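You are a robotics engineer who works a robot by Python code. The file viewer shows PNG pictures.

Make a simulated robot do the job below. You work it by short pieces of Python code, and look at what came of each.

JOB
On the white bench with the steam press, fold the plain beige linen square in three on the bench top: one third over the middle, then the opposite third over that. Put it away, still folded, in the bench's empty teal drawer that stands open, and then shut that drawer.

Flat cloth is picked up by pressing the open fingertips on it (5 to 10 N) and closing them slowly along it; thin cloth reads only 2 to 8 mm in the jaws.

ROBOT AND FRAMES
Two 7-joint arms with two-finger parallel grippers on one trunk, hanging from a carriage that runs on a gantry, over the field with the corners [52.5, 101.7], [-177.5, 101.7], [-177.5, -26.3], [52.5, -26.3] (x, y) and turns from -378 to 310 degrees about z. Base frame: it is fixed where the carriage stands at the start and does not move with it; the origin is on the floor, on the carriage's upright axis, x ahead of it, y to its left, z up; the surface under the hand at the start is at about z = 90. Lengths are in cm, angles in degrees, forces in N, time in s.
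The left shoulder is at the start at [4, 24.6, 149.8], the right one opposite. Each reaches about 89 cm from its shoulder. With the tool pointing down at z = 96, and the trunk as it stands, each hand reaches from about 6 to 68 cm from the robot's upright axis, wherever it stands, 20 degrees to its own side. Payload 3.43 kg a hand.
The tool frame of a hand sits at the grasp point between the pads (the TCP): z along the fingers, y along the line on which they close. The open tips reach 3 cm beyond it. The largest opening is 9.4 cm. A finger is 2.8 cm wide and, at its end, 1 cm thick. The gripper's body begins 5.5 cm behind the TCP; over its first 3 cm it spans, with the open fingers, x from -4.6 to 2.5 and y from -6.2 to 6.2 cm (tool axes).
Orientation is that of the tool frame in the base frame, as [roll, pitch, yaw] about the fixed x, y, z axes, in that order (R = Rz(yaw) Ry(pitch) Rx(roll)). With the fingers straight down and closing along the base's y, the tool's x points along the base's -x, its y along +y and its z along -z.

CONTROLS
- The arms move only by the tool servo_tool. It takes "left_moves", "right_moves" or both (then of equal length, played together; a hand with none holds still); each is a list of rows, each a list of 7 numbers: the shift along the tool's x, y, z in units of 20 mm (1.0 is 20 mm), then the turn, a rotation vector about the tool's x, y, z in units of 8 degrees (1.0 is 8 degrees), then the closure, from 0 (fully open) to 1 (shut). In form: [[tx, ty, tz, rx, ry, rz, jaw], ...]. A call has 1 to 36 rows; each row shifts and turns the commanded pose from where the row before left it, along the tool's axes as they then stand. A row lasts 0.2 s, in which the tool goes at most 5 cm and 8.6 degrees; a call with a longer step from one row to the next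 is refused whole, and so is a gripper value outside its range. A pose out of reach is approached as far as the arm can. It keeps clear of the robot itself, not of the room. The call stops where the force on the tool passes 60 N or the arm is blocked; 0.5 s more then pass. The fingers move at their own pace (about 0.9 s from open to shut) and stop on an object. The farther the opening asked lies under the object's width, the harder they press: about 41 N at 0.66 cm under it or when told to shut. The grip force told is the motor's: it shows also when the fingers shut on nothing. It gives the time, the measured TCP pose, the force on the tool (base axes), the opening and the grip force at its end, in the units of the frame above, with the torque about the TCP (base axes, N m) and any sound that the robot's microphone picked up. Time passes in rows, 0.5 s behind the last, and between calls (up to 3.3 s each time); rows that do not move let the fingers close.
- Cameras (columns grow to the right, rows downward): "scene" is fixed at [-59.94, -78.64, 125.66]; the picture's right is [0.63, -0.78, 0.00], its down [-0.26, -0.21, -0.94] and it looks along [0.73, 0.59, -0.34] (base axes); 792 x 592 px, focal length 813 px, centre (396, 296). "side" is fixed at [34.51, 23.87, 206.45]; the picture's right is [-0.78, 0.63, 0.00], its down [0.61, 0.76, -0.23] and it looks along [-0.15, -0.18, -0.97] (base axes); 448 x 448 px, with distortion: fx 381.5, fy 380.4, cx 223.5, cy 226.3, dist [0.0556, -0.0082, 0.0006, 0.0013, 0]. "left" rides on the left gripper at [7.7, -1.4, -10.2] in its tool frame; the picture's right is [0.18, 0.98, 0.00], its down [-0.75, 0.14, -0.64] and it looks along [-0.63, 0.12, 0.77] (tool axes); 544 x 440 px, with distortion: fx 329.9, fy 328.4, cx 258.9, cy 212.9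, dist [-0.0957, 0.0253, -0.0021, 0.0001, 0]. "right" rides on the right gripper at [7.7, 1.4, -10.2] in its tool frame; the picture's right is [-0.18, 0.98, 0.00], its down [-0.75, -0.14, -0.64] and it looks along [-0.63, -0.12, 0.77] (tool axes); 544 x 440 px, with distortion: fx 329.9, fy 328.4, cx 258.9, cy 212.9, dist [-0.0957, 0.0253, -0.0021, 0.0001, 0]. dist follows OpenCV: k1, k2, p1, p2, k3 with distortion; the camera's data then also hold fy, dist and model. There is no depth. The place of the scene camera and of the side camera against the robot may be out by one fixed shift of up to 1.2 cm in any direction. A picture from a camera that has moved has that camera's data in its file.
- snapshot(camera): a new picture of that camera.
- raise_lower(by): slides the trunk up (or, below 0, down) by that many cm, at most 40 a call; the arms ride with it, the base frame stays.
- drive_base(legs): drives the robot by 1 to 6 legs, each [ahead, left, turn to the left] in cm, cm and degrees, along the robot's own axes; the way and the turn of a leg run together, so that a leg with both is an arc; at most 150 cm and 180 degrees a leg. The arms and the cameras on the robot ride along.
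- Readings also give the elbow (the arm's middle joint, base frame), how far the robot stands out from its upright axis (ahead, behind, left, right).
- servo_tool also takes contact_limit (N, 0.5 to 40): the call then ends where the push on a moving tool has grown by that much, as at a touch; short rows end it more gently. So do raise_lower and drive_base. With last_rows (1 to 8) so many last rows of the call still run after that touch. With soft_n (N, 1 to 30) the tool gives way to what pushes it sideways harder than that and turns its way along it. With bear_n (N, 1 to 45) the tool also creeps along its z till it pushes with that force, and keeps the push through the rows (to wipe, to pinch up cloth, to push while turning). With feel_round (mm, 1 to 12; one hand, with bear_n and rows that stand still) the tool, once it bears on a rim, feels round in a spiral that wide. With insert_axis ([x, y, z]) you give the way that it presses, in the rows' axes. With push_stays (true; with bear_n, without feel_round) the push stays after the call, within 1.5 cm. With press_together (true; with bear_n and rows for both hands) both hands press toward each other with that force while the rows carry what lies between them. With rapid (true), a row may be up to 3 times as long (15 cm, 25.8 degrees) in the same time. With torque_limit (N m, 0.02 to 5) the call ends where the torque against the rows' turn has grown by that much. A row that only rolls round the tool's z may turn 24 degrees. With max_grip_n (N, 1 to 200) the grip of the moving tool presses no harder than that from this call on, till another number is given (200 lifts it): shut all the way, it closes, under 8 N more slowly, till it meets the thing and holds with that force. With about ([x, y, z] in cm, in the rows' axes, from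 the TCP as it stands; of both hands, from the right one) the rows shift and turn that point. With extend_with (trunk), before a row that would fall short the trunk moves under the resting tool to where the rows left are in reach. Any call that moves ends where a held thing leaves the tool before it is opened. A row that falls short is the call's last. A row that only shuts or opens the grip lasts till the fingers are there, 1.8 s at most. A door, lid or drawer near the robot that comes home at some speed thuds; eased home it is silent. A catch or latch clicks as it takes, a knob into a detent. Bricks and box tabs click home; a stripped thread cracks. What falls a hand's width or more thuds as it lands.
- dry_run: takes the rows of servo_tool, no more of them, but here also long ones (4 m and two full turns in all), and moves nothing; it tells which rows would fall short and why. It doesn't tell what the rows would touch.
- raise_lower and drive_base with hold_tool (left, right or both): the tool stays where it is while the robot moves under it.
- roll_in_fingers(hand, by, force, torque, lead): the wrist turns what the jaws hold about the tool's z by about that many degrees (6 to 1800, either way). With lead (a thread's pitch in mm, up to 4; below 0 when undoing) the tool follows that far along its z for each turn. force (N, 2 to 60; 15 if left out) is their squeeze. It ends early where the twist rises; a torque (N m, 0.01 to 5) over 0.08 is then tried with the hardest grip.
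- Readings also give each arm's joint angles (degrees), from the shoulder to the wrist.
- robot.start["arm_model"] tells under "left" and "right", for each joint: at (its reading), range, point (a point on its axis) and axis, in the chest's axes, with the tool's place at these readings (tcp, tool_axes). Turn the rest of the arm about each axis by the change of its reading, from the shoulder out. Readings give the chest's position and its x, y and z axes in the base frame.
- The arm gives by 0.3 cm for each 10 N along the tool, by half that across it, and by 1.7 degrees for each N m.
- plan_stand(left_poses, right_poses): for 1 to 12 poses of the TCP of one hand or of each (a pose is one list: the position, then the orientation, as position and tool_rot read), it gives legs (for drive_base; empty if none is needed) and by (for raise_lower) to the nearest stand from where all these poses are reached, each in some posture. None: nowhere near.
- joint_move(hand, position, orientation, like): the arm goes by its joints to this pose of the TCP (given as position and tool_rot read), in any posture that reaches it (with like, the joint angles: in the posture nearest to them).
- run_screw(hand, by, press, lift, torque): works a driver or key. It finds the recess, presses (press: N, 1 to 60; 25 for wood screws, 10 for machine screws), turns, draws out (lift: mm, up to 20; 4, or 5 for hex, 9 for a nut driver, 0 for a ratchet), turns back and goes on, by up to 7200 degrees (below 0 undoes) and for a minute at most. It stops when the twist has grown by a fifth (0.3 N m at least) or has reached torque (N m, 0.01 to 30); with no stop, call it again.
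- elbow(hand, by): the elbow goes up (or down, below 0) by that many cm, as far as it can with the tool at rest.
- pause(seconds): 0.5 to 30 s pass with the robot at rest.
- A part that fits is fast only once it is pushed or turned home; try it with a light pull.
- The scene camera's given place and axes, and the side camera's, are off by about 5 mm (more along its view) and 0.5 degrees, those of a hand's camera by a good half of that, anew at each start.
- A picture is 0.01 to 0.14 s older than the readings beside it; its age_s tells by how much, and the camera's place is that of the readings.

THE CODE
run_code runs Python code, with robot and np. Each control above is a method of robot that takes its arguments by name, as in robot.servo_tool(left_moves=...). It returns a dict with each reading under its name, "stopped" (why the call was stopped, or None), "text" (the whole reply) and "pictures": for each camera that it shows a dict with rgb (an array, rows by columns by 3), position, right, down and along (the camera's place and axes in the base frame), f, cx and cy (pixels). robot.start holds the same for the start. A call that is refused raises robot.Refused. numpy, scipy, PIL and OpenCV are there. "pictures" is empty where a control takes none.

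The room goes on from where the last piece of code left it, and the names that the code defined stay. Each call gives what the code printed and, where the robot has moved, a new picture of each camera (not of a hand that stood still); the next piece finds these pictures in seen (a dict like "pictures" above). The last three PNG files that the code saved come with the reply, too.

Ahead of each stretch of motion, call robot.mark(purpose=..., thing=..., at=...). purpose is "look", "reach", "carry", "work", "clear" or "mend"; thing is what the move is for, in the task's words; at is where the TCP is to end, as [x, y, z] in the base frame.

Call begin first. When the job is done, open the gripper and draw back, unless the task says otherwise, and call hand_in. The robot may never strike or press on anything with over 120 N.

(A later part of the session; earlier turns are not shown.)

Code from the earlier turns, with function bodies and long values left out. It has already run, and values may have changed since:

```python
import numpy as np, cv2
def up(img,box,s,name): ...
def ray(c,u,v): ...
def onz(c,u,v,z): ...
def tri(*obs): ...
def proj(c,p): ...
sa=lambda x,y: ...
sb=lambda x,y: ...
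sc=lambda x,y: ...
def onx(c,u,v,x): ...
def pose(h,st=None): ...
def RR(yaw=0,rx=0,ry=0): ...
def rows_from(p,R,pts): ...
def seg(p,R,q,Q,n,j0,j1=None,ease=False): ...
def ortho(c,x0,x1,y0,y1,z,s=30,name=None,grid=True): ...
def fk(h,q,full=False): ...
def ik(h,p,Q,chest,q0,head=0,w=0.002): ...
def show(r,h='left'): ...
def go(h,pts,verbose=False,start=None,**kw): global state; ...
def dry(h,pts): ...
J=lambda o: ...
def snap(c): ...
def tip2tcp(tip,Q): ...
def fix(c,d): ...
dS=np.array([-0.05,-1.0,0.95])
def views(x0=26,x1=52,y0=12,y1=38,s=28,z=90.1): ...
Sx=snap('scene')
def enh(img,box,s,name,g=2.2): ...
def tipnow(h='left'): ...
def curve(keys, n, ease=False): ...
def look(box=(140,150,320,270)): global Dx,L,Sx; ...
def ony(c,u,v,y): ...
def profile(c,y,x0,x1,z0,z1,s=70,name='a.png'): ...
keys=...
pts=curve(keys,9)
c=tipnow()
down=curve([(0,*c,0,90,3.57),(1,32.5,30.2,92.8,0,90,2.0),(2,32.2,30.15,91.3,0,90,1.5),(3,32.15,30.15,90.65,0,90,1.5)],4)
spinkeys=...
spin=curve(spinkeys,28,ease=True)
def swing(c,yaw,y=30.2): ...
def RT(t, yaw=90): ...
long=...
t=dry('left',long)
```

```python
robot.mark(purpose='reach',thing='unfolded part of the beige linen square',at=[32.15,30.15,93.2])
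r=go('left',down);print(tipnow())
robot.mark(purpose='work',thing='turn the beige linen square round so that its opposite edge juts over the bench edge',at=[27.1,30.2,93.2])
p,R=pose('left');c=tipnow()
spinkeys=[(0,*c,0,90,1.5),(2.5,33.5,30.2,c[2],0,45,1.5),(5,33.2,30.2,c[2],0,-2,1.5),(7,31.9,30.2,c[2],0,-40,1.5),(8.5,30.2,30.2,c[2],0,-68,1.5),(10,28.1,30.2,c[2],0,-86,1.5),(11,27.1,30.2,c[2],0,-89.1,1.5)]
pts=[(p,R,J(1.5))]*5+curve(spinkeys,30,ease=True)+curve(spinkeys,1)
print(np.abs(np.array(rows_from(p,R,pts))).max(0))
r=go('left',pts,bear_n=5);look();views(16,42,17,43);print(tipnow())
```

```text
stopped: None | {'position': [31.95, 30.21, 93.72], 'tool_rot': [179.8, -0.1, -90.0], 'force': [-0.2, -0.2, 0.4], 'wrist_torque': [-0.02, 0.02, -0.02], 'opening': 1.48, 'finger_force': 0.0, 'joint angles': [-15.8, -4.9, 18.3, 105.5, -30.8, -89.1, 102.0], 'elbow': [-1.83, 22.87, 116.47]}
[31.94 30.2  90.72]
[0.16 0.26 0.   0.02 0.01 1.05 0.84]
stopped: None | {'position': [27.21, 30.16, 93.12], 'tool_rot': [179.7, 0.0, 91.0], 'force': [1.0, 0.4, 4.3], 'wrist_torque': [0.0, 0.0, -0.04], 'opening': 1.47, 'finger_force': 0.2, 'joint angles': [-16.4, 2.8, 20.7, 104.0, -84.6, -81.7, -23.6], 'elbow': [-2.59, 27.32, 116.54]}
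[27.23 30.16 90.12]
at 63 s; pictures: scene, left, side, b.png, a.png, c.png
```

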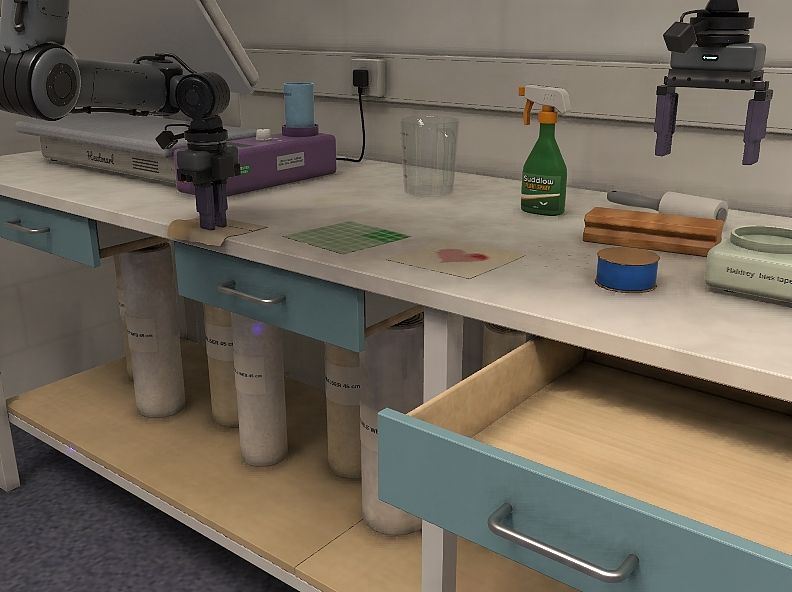

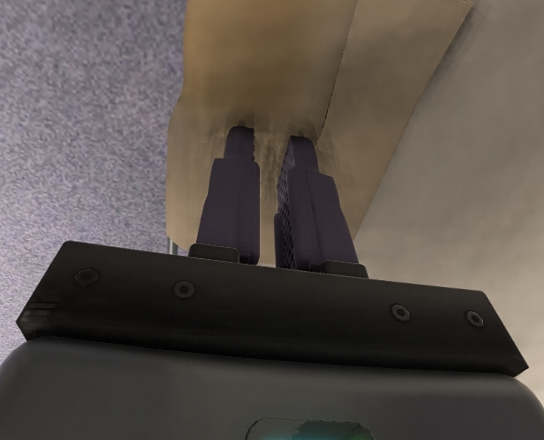

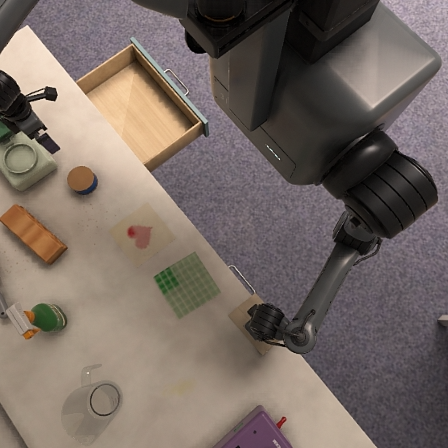

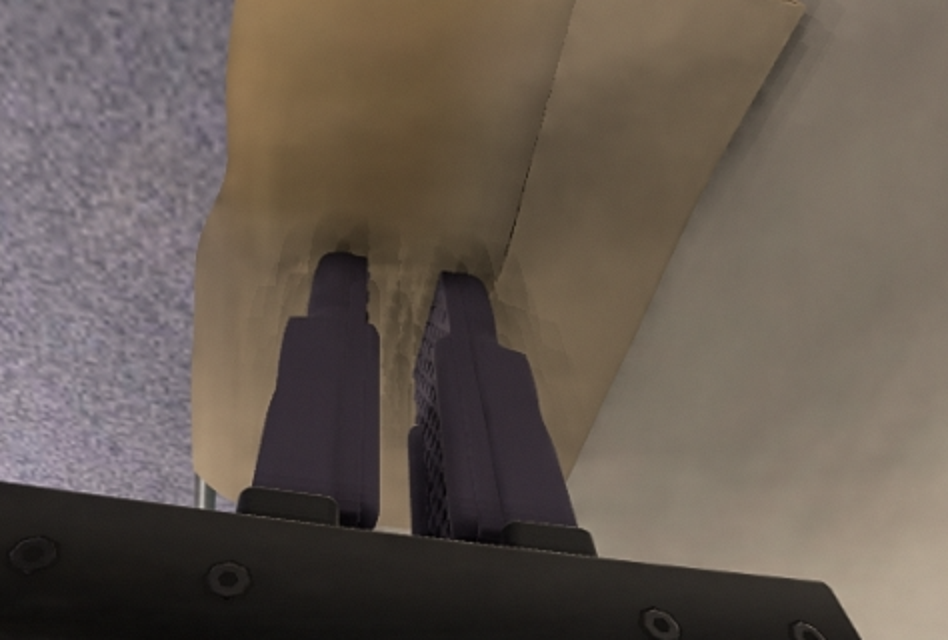

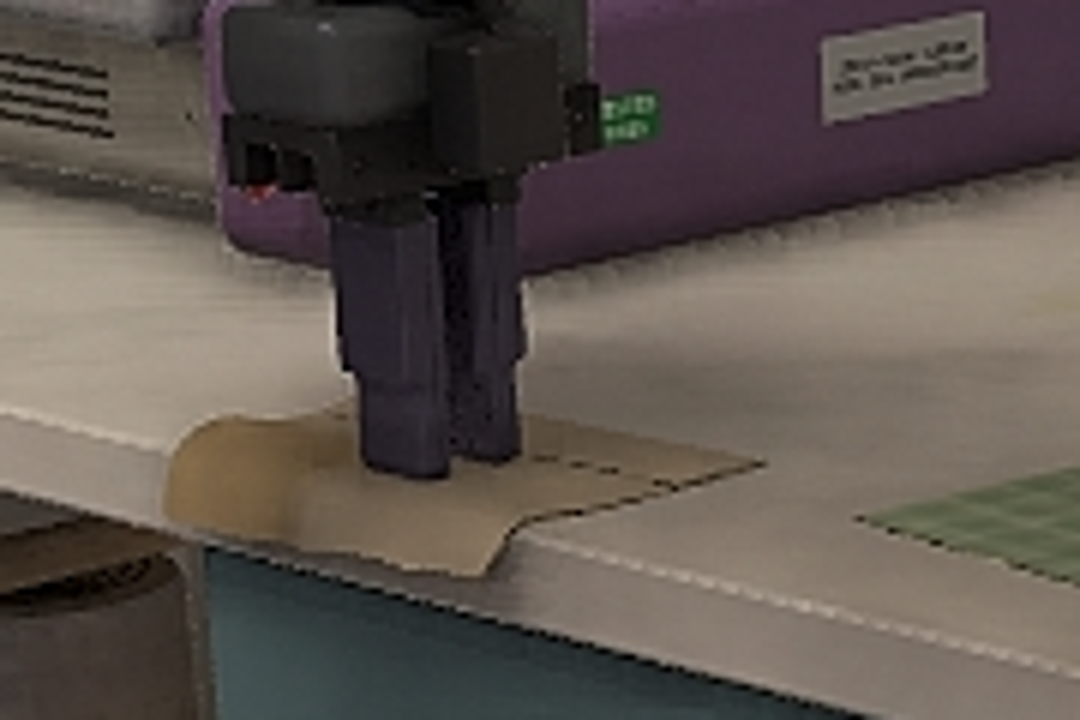

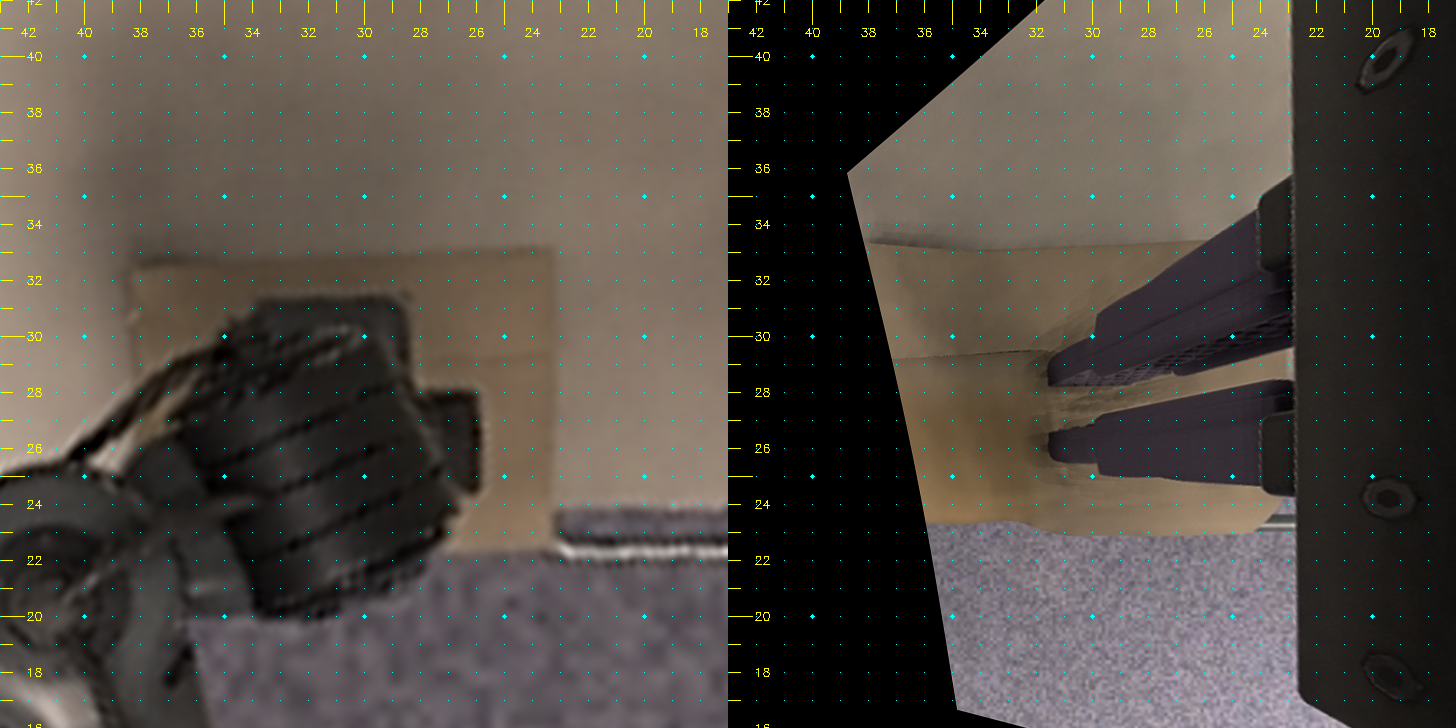

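```python
p,R=pose('left');c=tipnow()
pts=[(p,R,J(1.5))]*1+curve([(0,*c,0,-89,1.5),(1,c[0]+0.7,c[1],c[2],0,-91.5,1.5)],4)
r=go('left',pts,bear_n=4);look();views(16,42,17,43);print(tipnow())
```

```text
stopped: None | {'position': [27.67, 30.19, 93.0], 'tool_rot': [-179.8, -0.3, 88.4], 'force': [-0.3, -0.5, 2.4], 'wrist_torque': [0.01, 0.0, 0.0], 'opening': 1.47, 'finger_force': 0.1, 'joint angles': [-14.6, 0.3, 23.0, 102.9, -85.1, -84.4, -28.7], 'elbow': [-1.63, 26.07, 116.46]}
[27.66 30.21 90.  ]
at 65 s; pictures: scene, left, side, b.png, a.png, c.png
```

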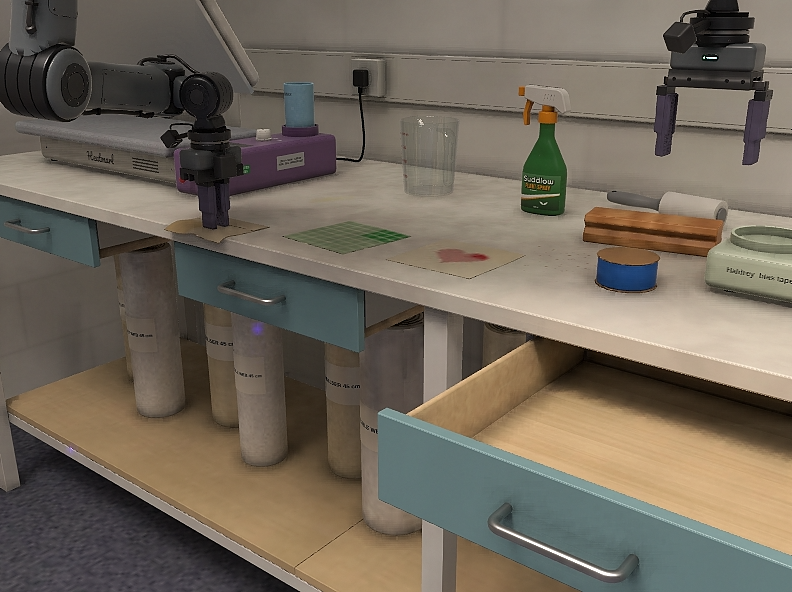

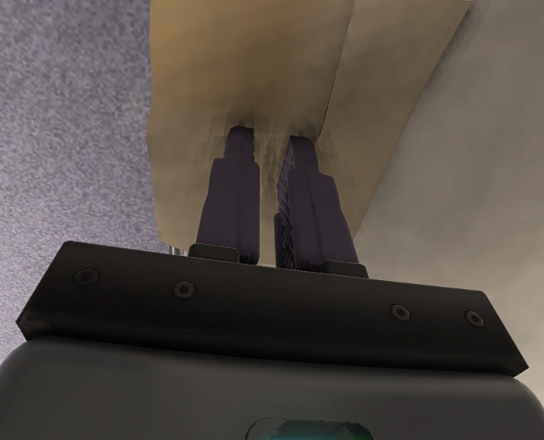

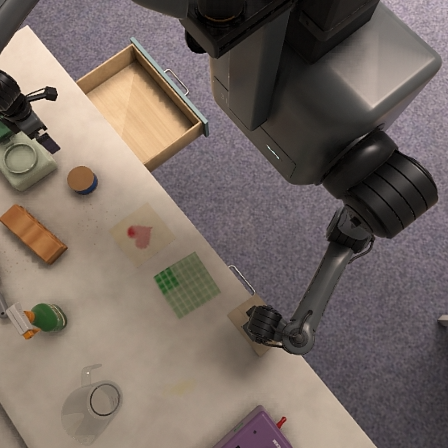

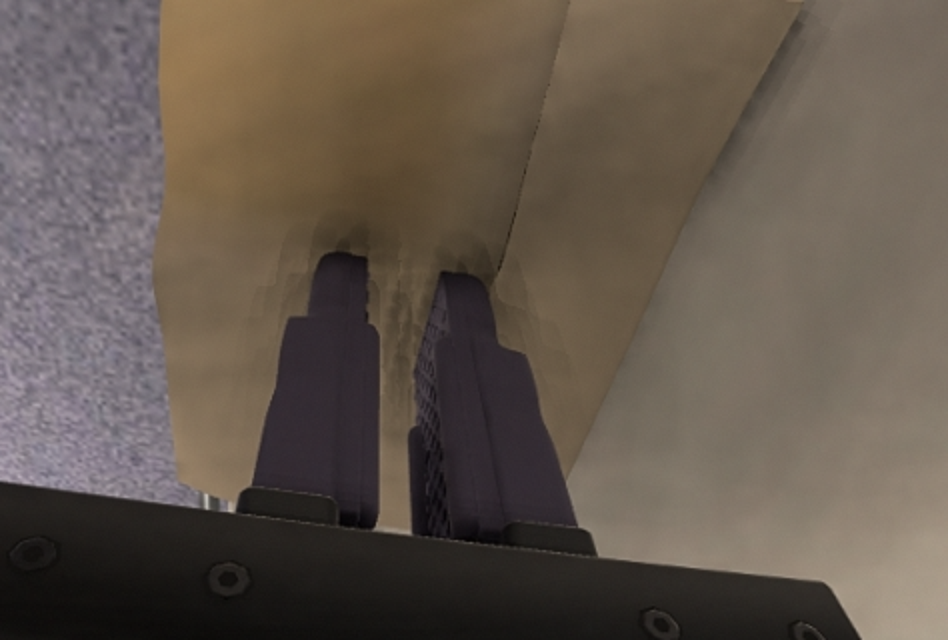

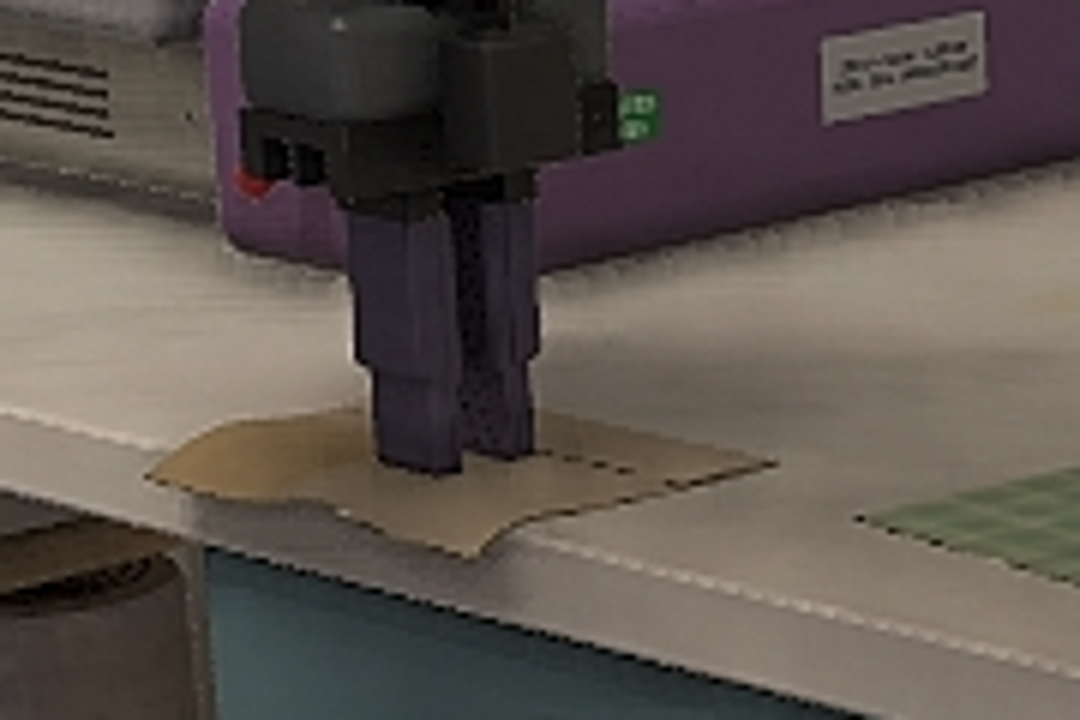

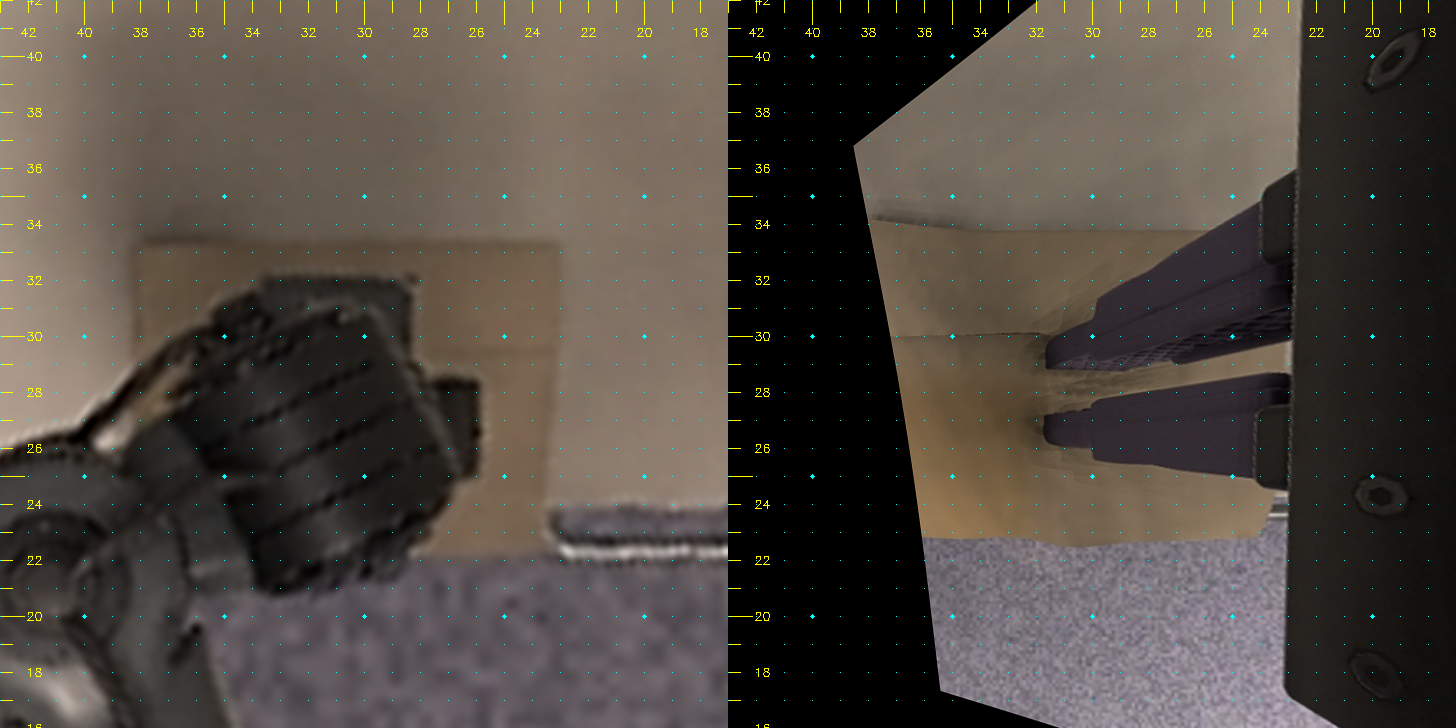

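```python
c=tipnow();y=30.7
keys=[(0,*c,0,-91.6,1.5),(1.5,27.5,30.3,91.7,-2,-91,1.5),(3,26,30.5,93.0,-12,-90,2.6),(5,24,y,93.8,-25,-90,3.6),(7,22,y,93.8,-38,-90,4),(9,20.7,y,93.1,-51,-90,4),(11,20.5,y,92.1,-61,-90,4),(12.5,21.3,y,91.35,-65,-90,4),(14,22.3,y,90.85,-65,-90,4)]
pts=curve(keys,14)
t=dry('left',pts)
if 'short' not in t:
    robot.mark(purpose='reach',thing='jutting opposite edge of the beige linen square',at=[20.9,30.7,91.6])
    r=go('left',pts);look();views(16,42,17,43);print(tipnow())
```

```text
every row is in reach
stopped: None | {'position': [19.69, 30.7, 92.18], 'tool_rot': [114.8, 0.3, 90.2], 'force': [-1.2, -0.3, 0.3], 'wrist_torque': [0.0, 0.02, 0.01], 'opening': 3.96, 'finger_force': 0.1, 'joint angles': [-53.9, 13.8, -4.1, 99.3, 10.8, 19.0, -76.0], 'elbow': [-20.99, 32.76, 127.93]}
[22.41 30.7  90.92]
at 68 s; pictures: scene, left, side, b.png, a.png, c.png
```

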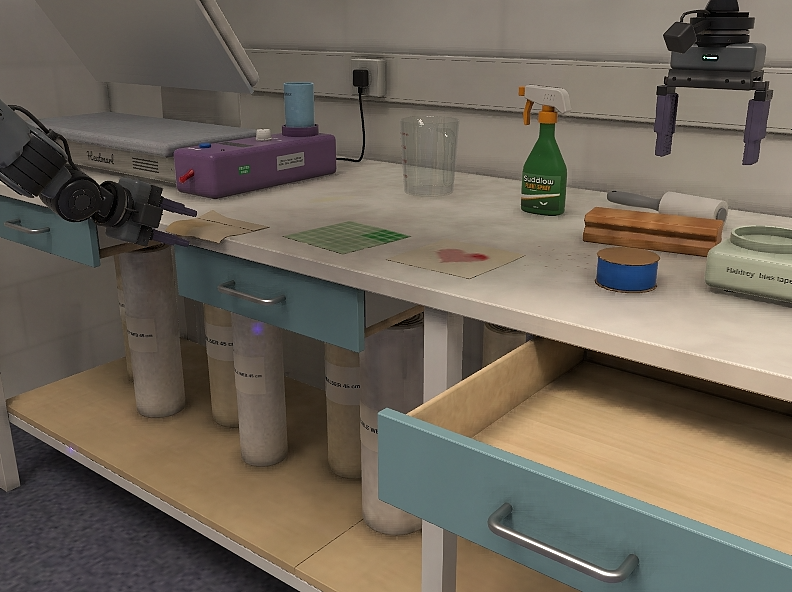

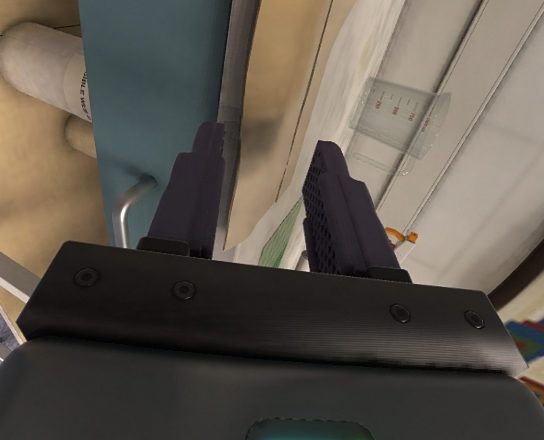

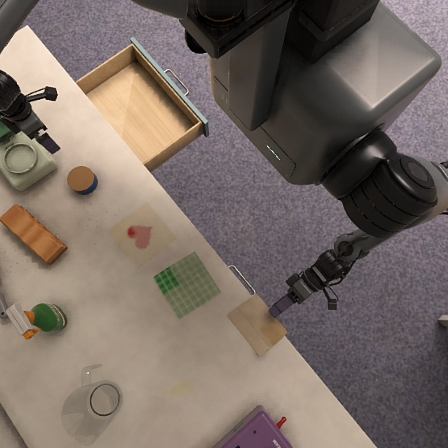

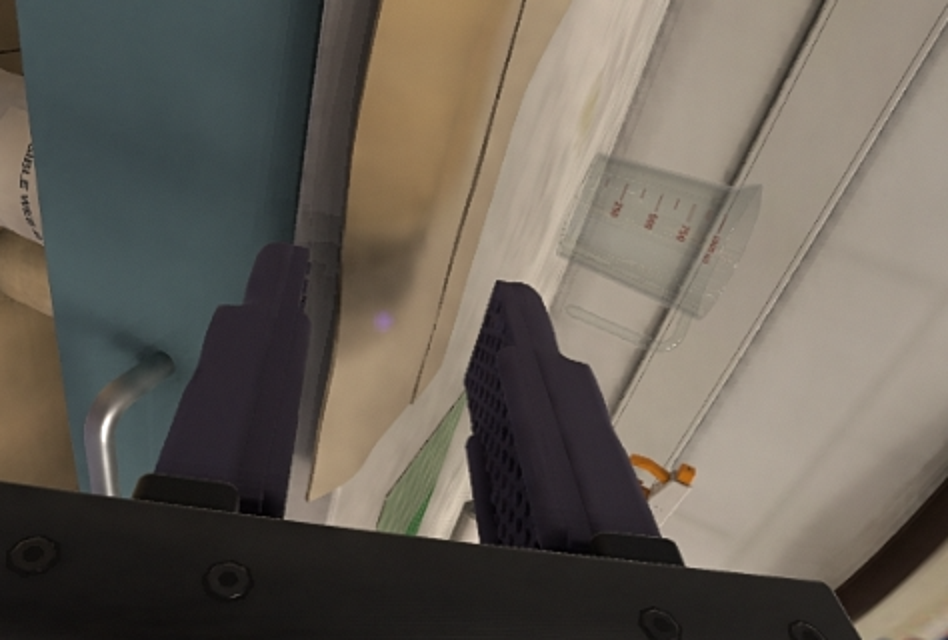

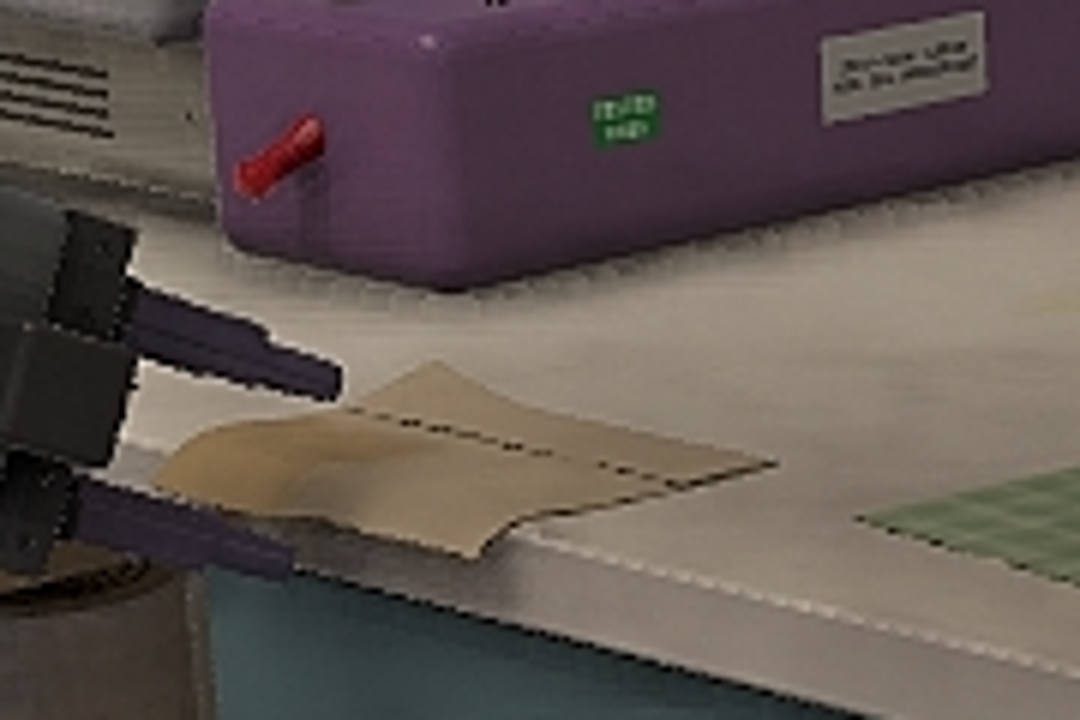

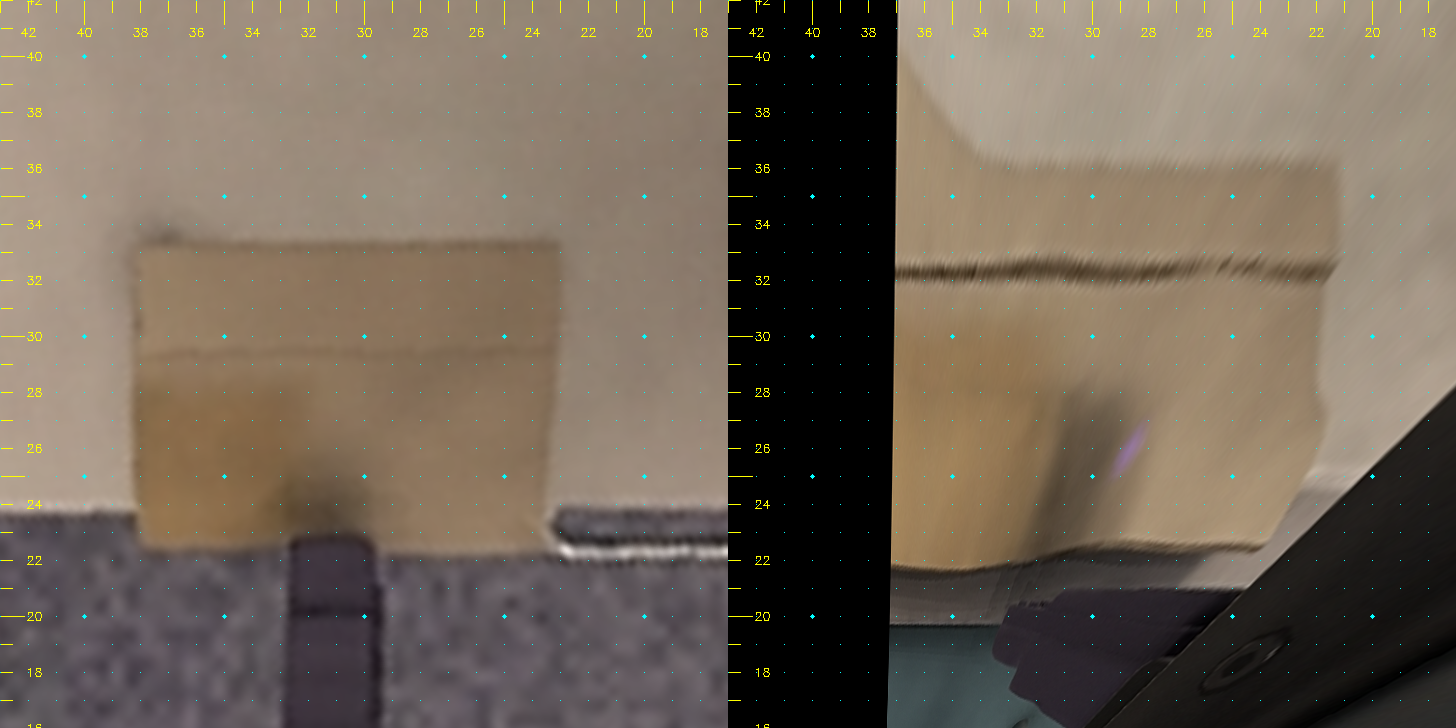

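```python
c=tipnow()
keys=[(0,*c,-65,-90,3.96),(1,22.9,30.72,90.6,-65,-90,3.9),(2,23.35,30.75,90.36,-65,-90,3.7),(3,23.55,30.75,90.3,-65,-90,3.0),(4,23.55,30.75,90.3,-65,-90,2.0),(5,23.55,30.75,90.3,-65,-90,1.0),(6,23.55,30.75,90.3,-65,-90,0),(7,23.55,30.75,90.3,-65,-90,0)]
r=go('left',curve(keys,7));look();views(16,42,17,43);print(tipnow())
```

```text
stopped: None | {'position': [20.82, 30.7, 91.67], 'tool_rot': [114.7, 0.1, 90.0], 'force': [0.3, -0.4, 2.4], 'wrist_torque': [-0.09, -0.08, -0.03], 'opening': 0.17, 'finger_force': 13.7, 'joint angles': [-51.8, 13.8, -4.3, 98.0, 10.7, 18.4, -76.2], 'elbow': [-20.01, 32.39, 127.15]}
[23.55 30.7  90.42]
at 75 s; pictures: scene, left, side, b.png, a.png, c.png
```

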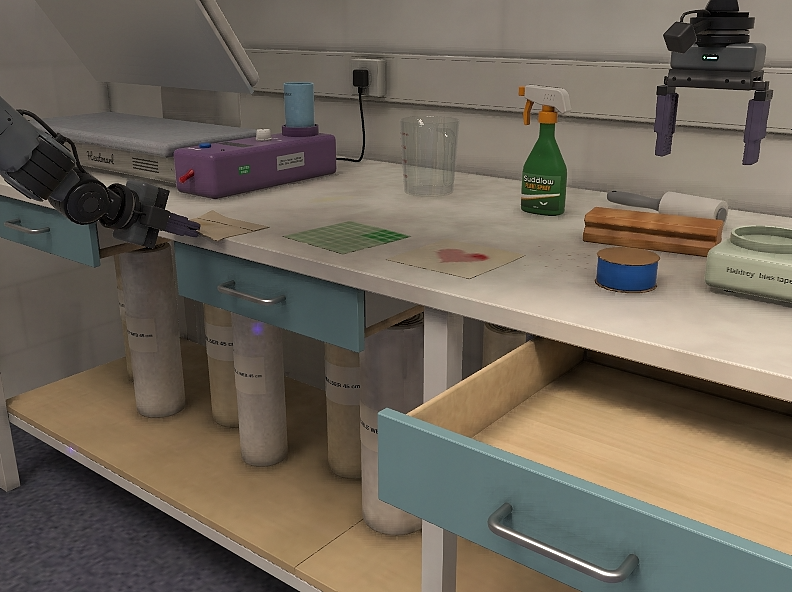

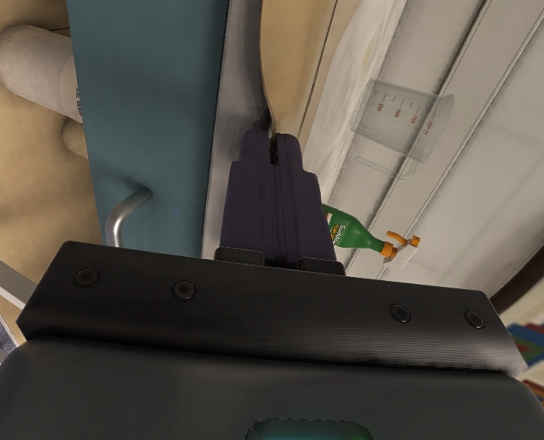

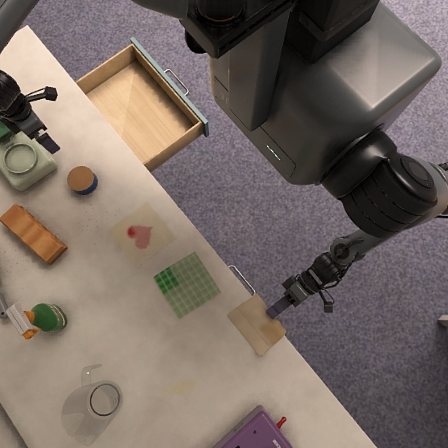

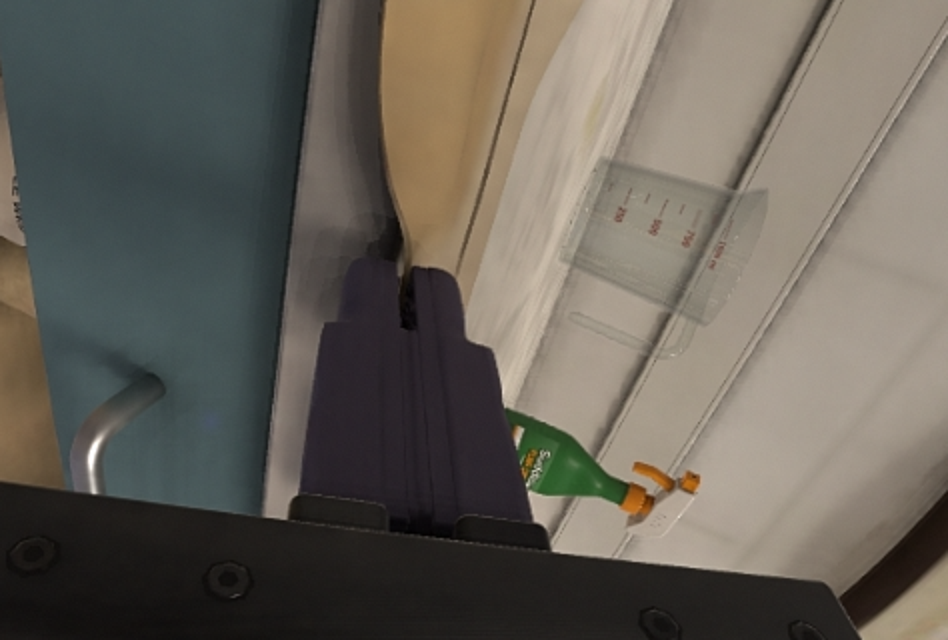

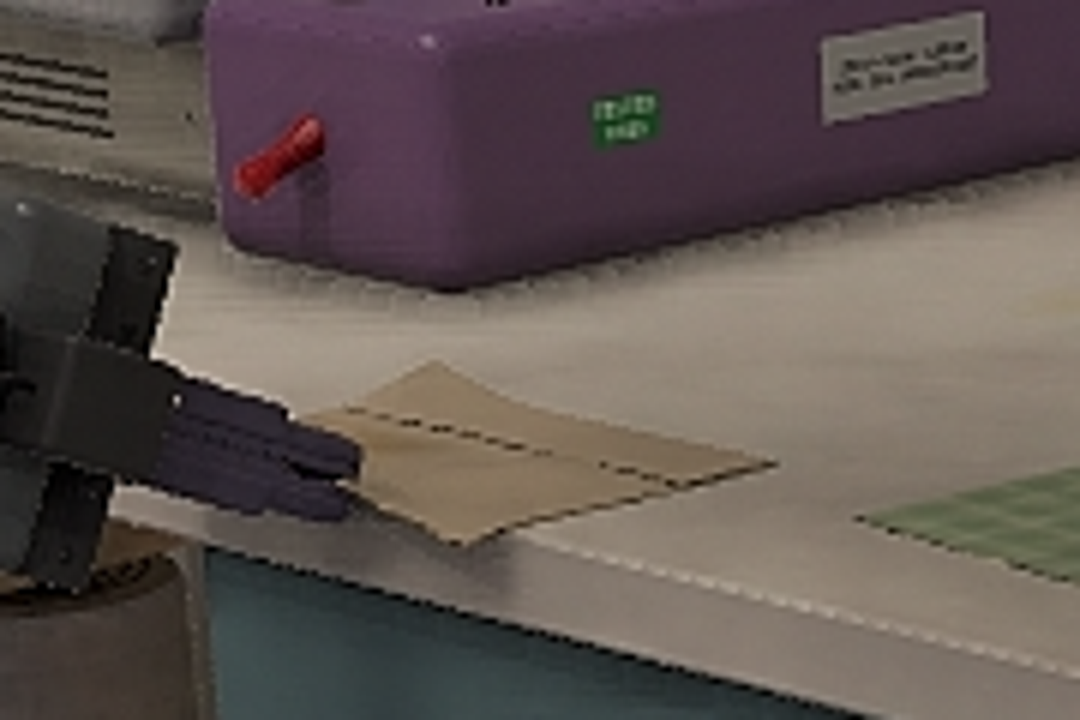

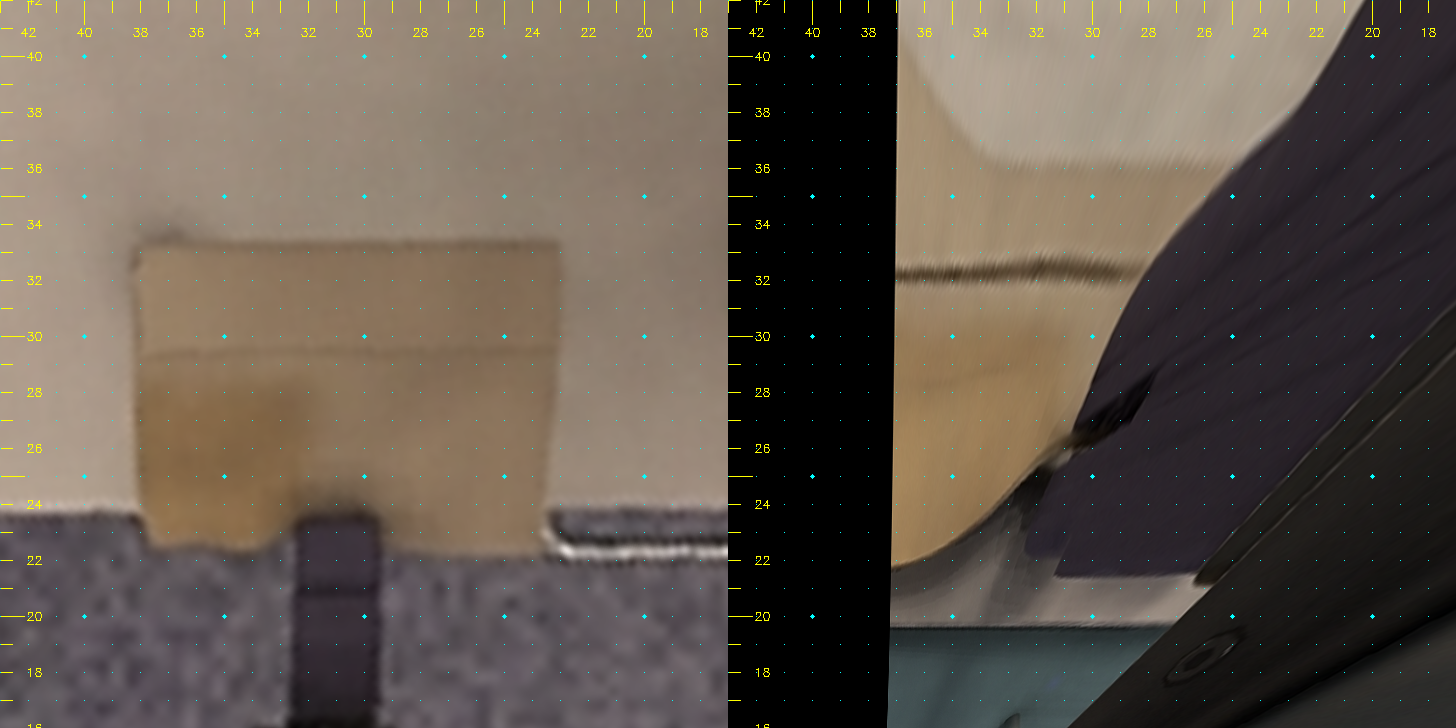

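```python
robot.mark(purpose='work',thing='fold the opposite third of the beige linen square over the first',at=[33.4,30.7,94.1])
c=tipnow();y=30.7
keys=[(0,*c,-65,-90,0),(1,23.7,y,91.2,-56,-90,0),(2,24.05,y,91.95,-44,-90,0),(3.5,24.9,y,93.05,-26,-90,0),(5,26.1,y,93.95,-8,-90,0),(6.5,27.6,y,94.4,7,-90,0),(8,29.2,y,94.25,17,-90,0)]
pts=curve(keys,13)
t=dry('left',pts)
if 'short' not in t:
    r=go('left',pts);look();views(16,42,17,43);print(tipnow())
```

```text
every row is in reach
stopped: None | {'position': [30.05, 30.75, 96.97], 'tool_rot': [-162.6, 0.0, 90.0], 'force': [-0.7, 0.8, -0.3], 'wrist_torque': [-0.02, -0.02, 0.0], 'opening': 0.17, 'finger_force': 14.1, 'joint angles': [45.2, 52.9, -80.8, 97.1, -78.9, -17.5, 41.1], 'elbow': [20.66, 49.94, 134.07]}
[29.15 30.75 94.11]
at 81 s; pictures: scene, left, side, b.png, a.png, c.png
```

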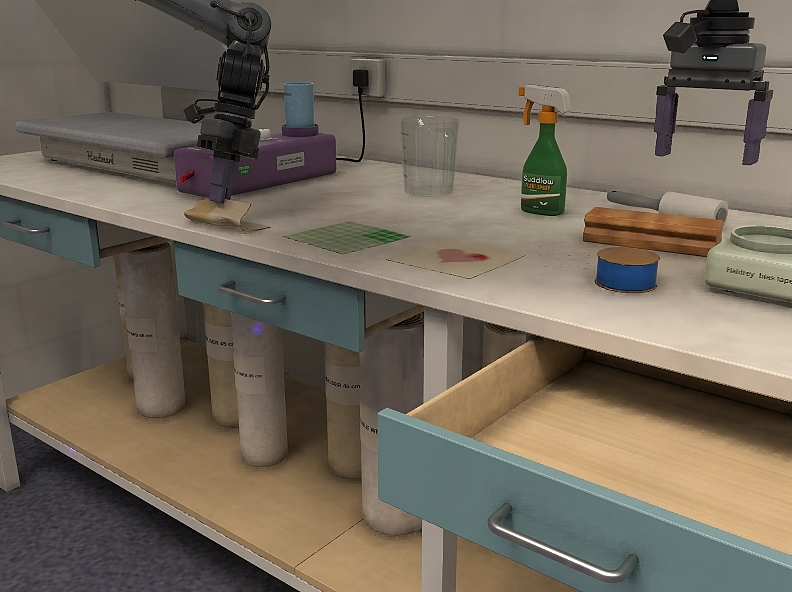

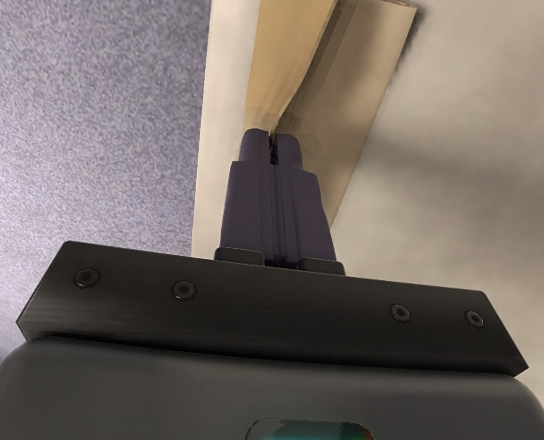

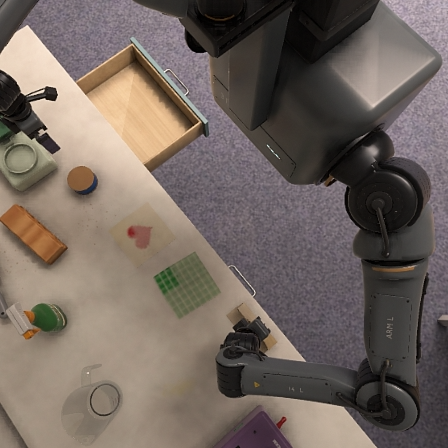

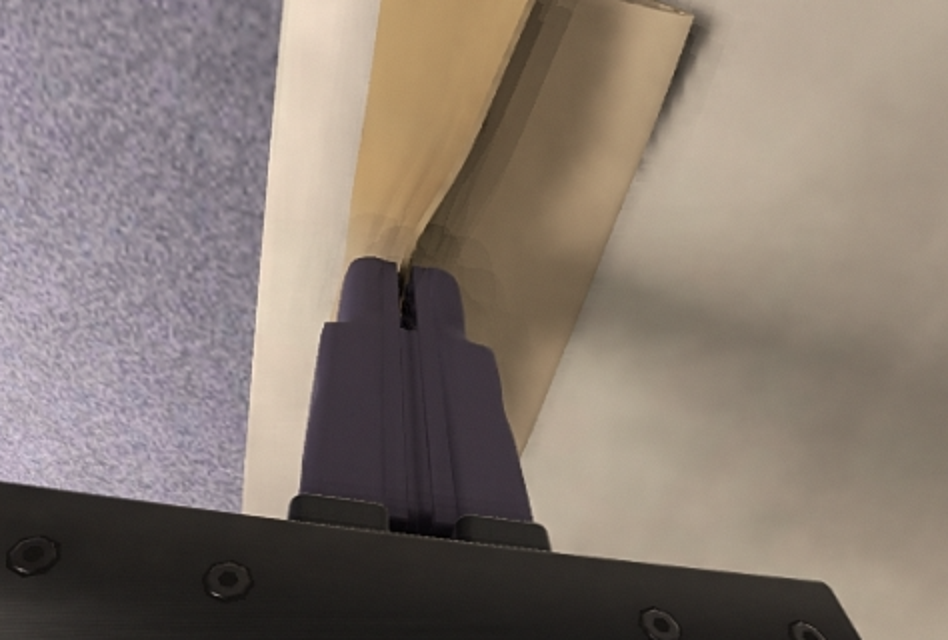

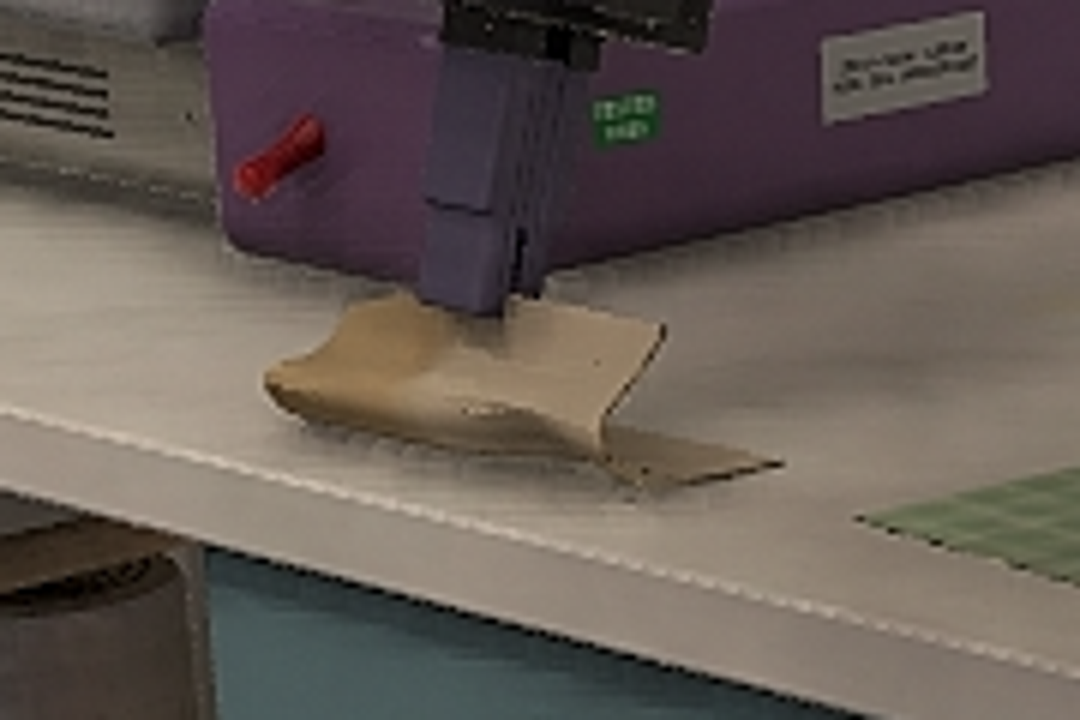

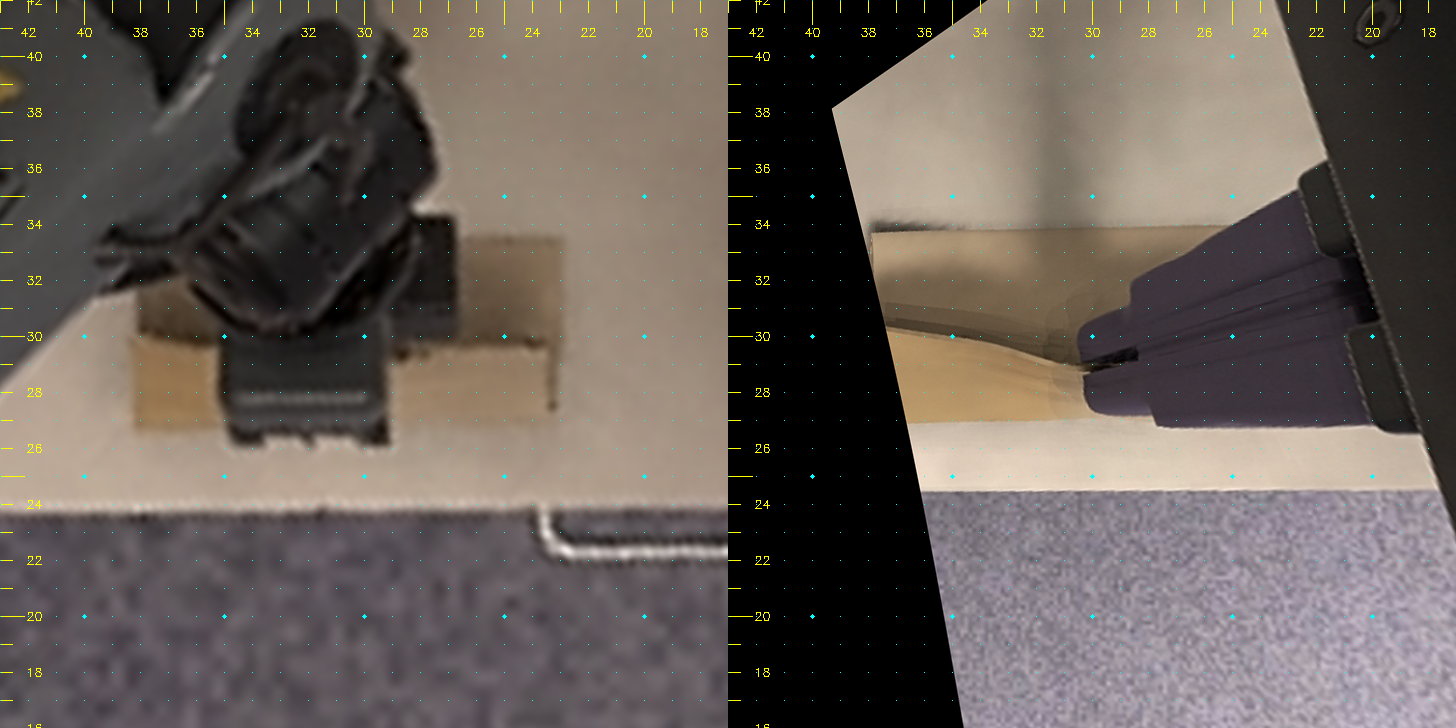

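```python
c=tipnow();y=30.72
keys=[(0,*c,17.4,-90,0),(1,30.3,y,93.8,22,-90,0),(2,31.3,y,93.1,28,-90,0),(3,32.0,y,92.3,33,-90,0),(4,32.35,y,91.6,36,-90,0)]
pts=curve(keys,6)
t=dry('left',pts)
if 'short' not in t:
    r=go('left',pts);look();views(16,42,17,43);print(tipnow())
```

```text
every row is in reach
stopped: None | {'position': [34.28, 30.6, 93.85], 'tool_rot': [-143.9, -0.3, 89.7], 'force': [0.2, 0.0, -0.3], 'wrist_torque': [0.0, 0.0, 0.03], 'opening': 0.17, 'finger_force': 13.9, 'joint angles': [59.2, 31.7, -102.7, 60.4, -83.8, 8.5, 28.5], 'elbow': [29.64, 39.6, 133.62]}
[32.51 30.62 91.43]
at 82 s; pictures: scene, left, side, b.png, a.png, c.png
```

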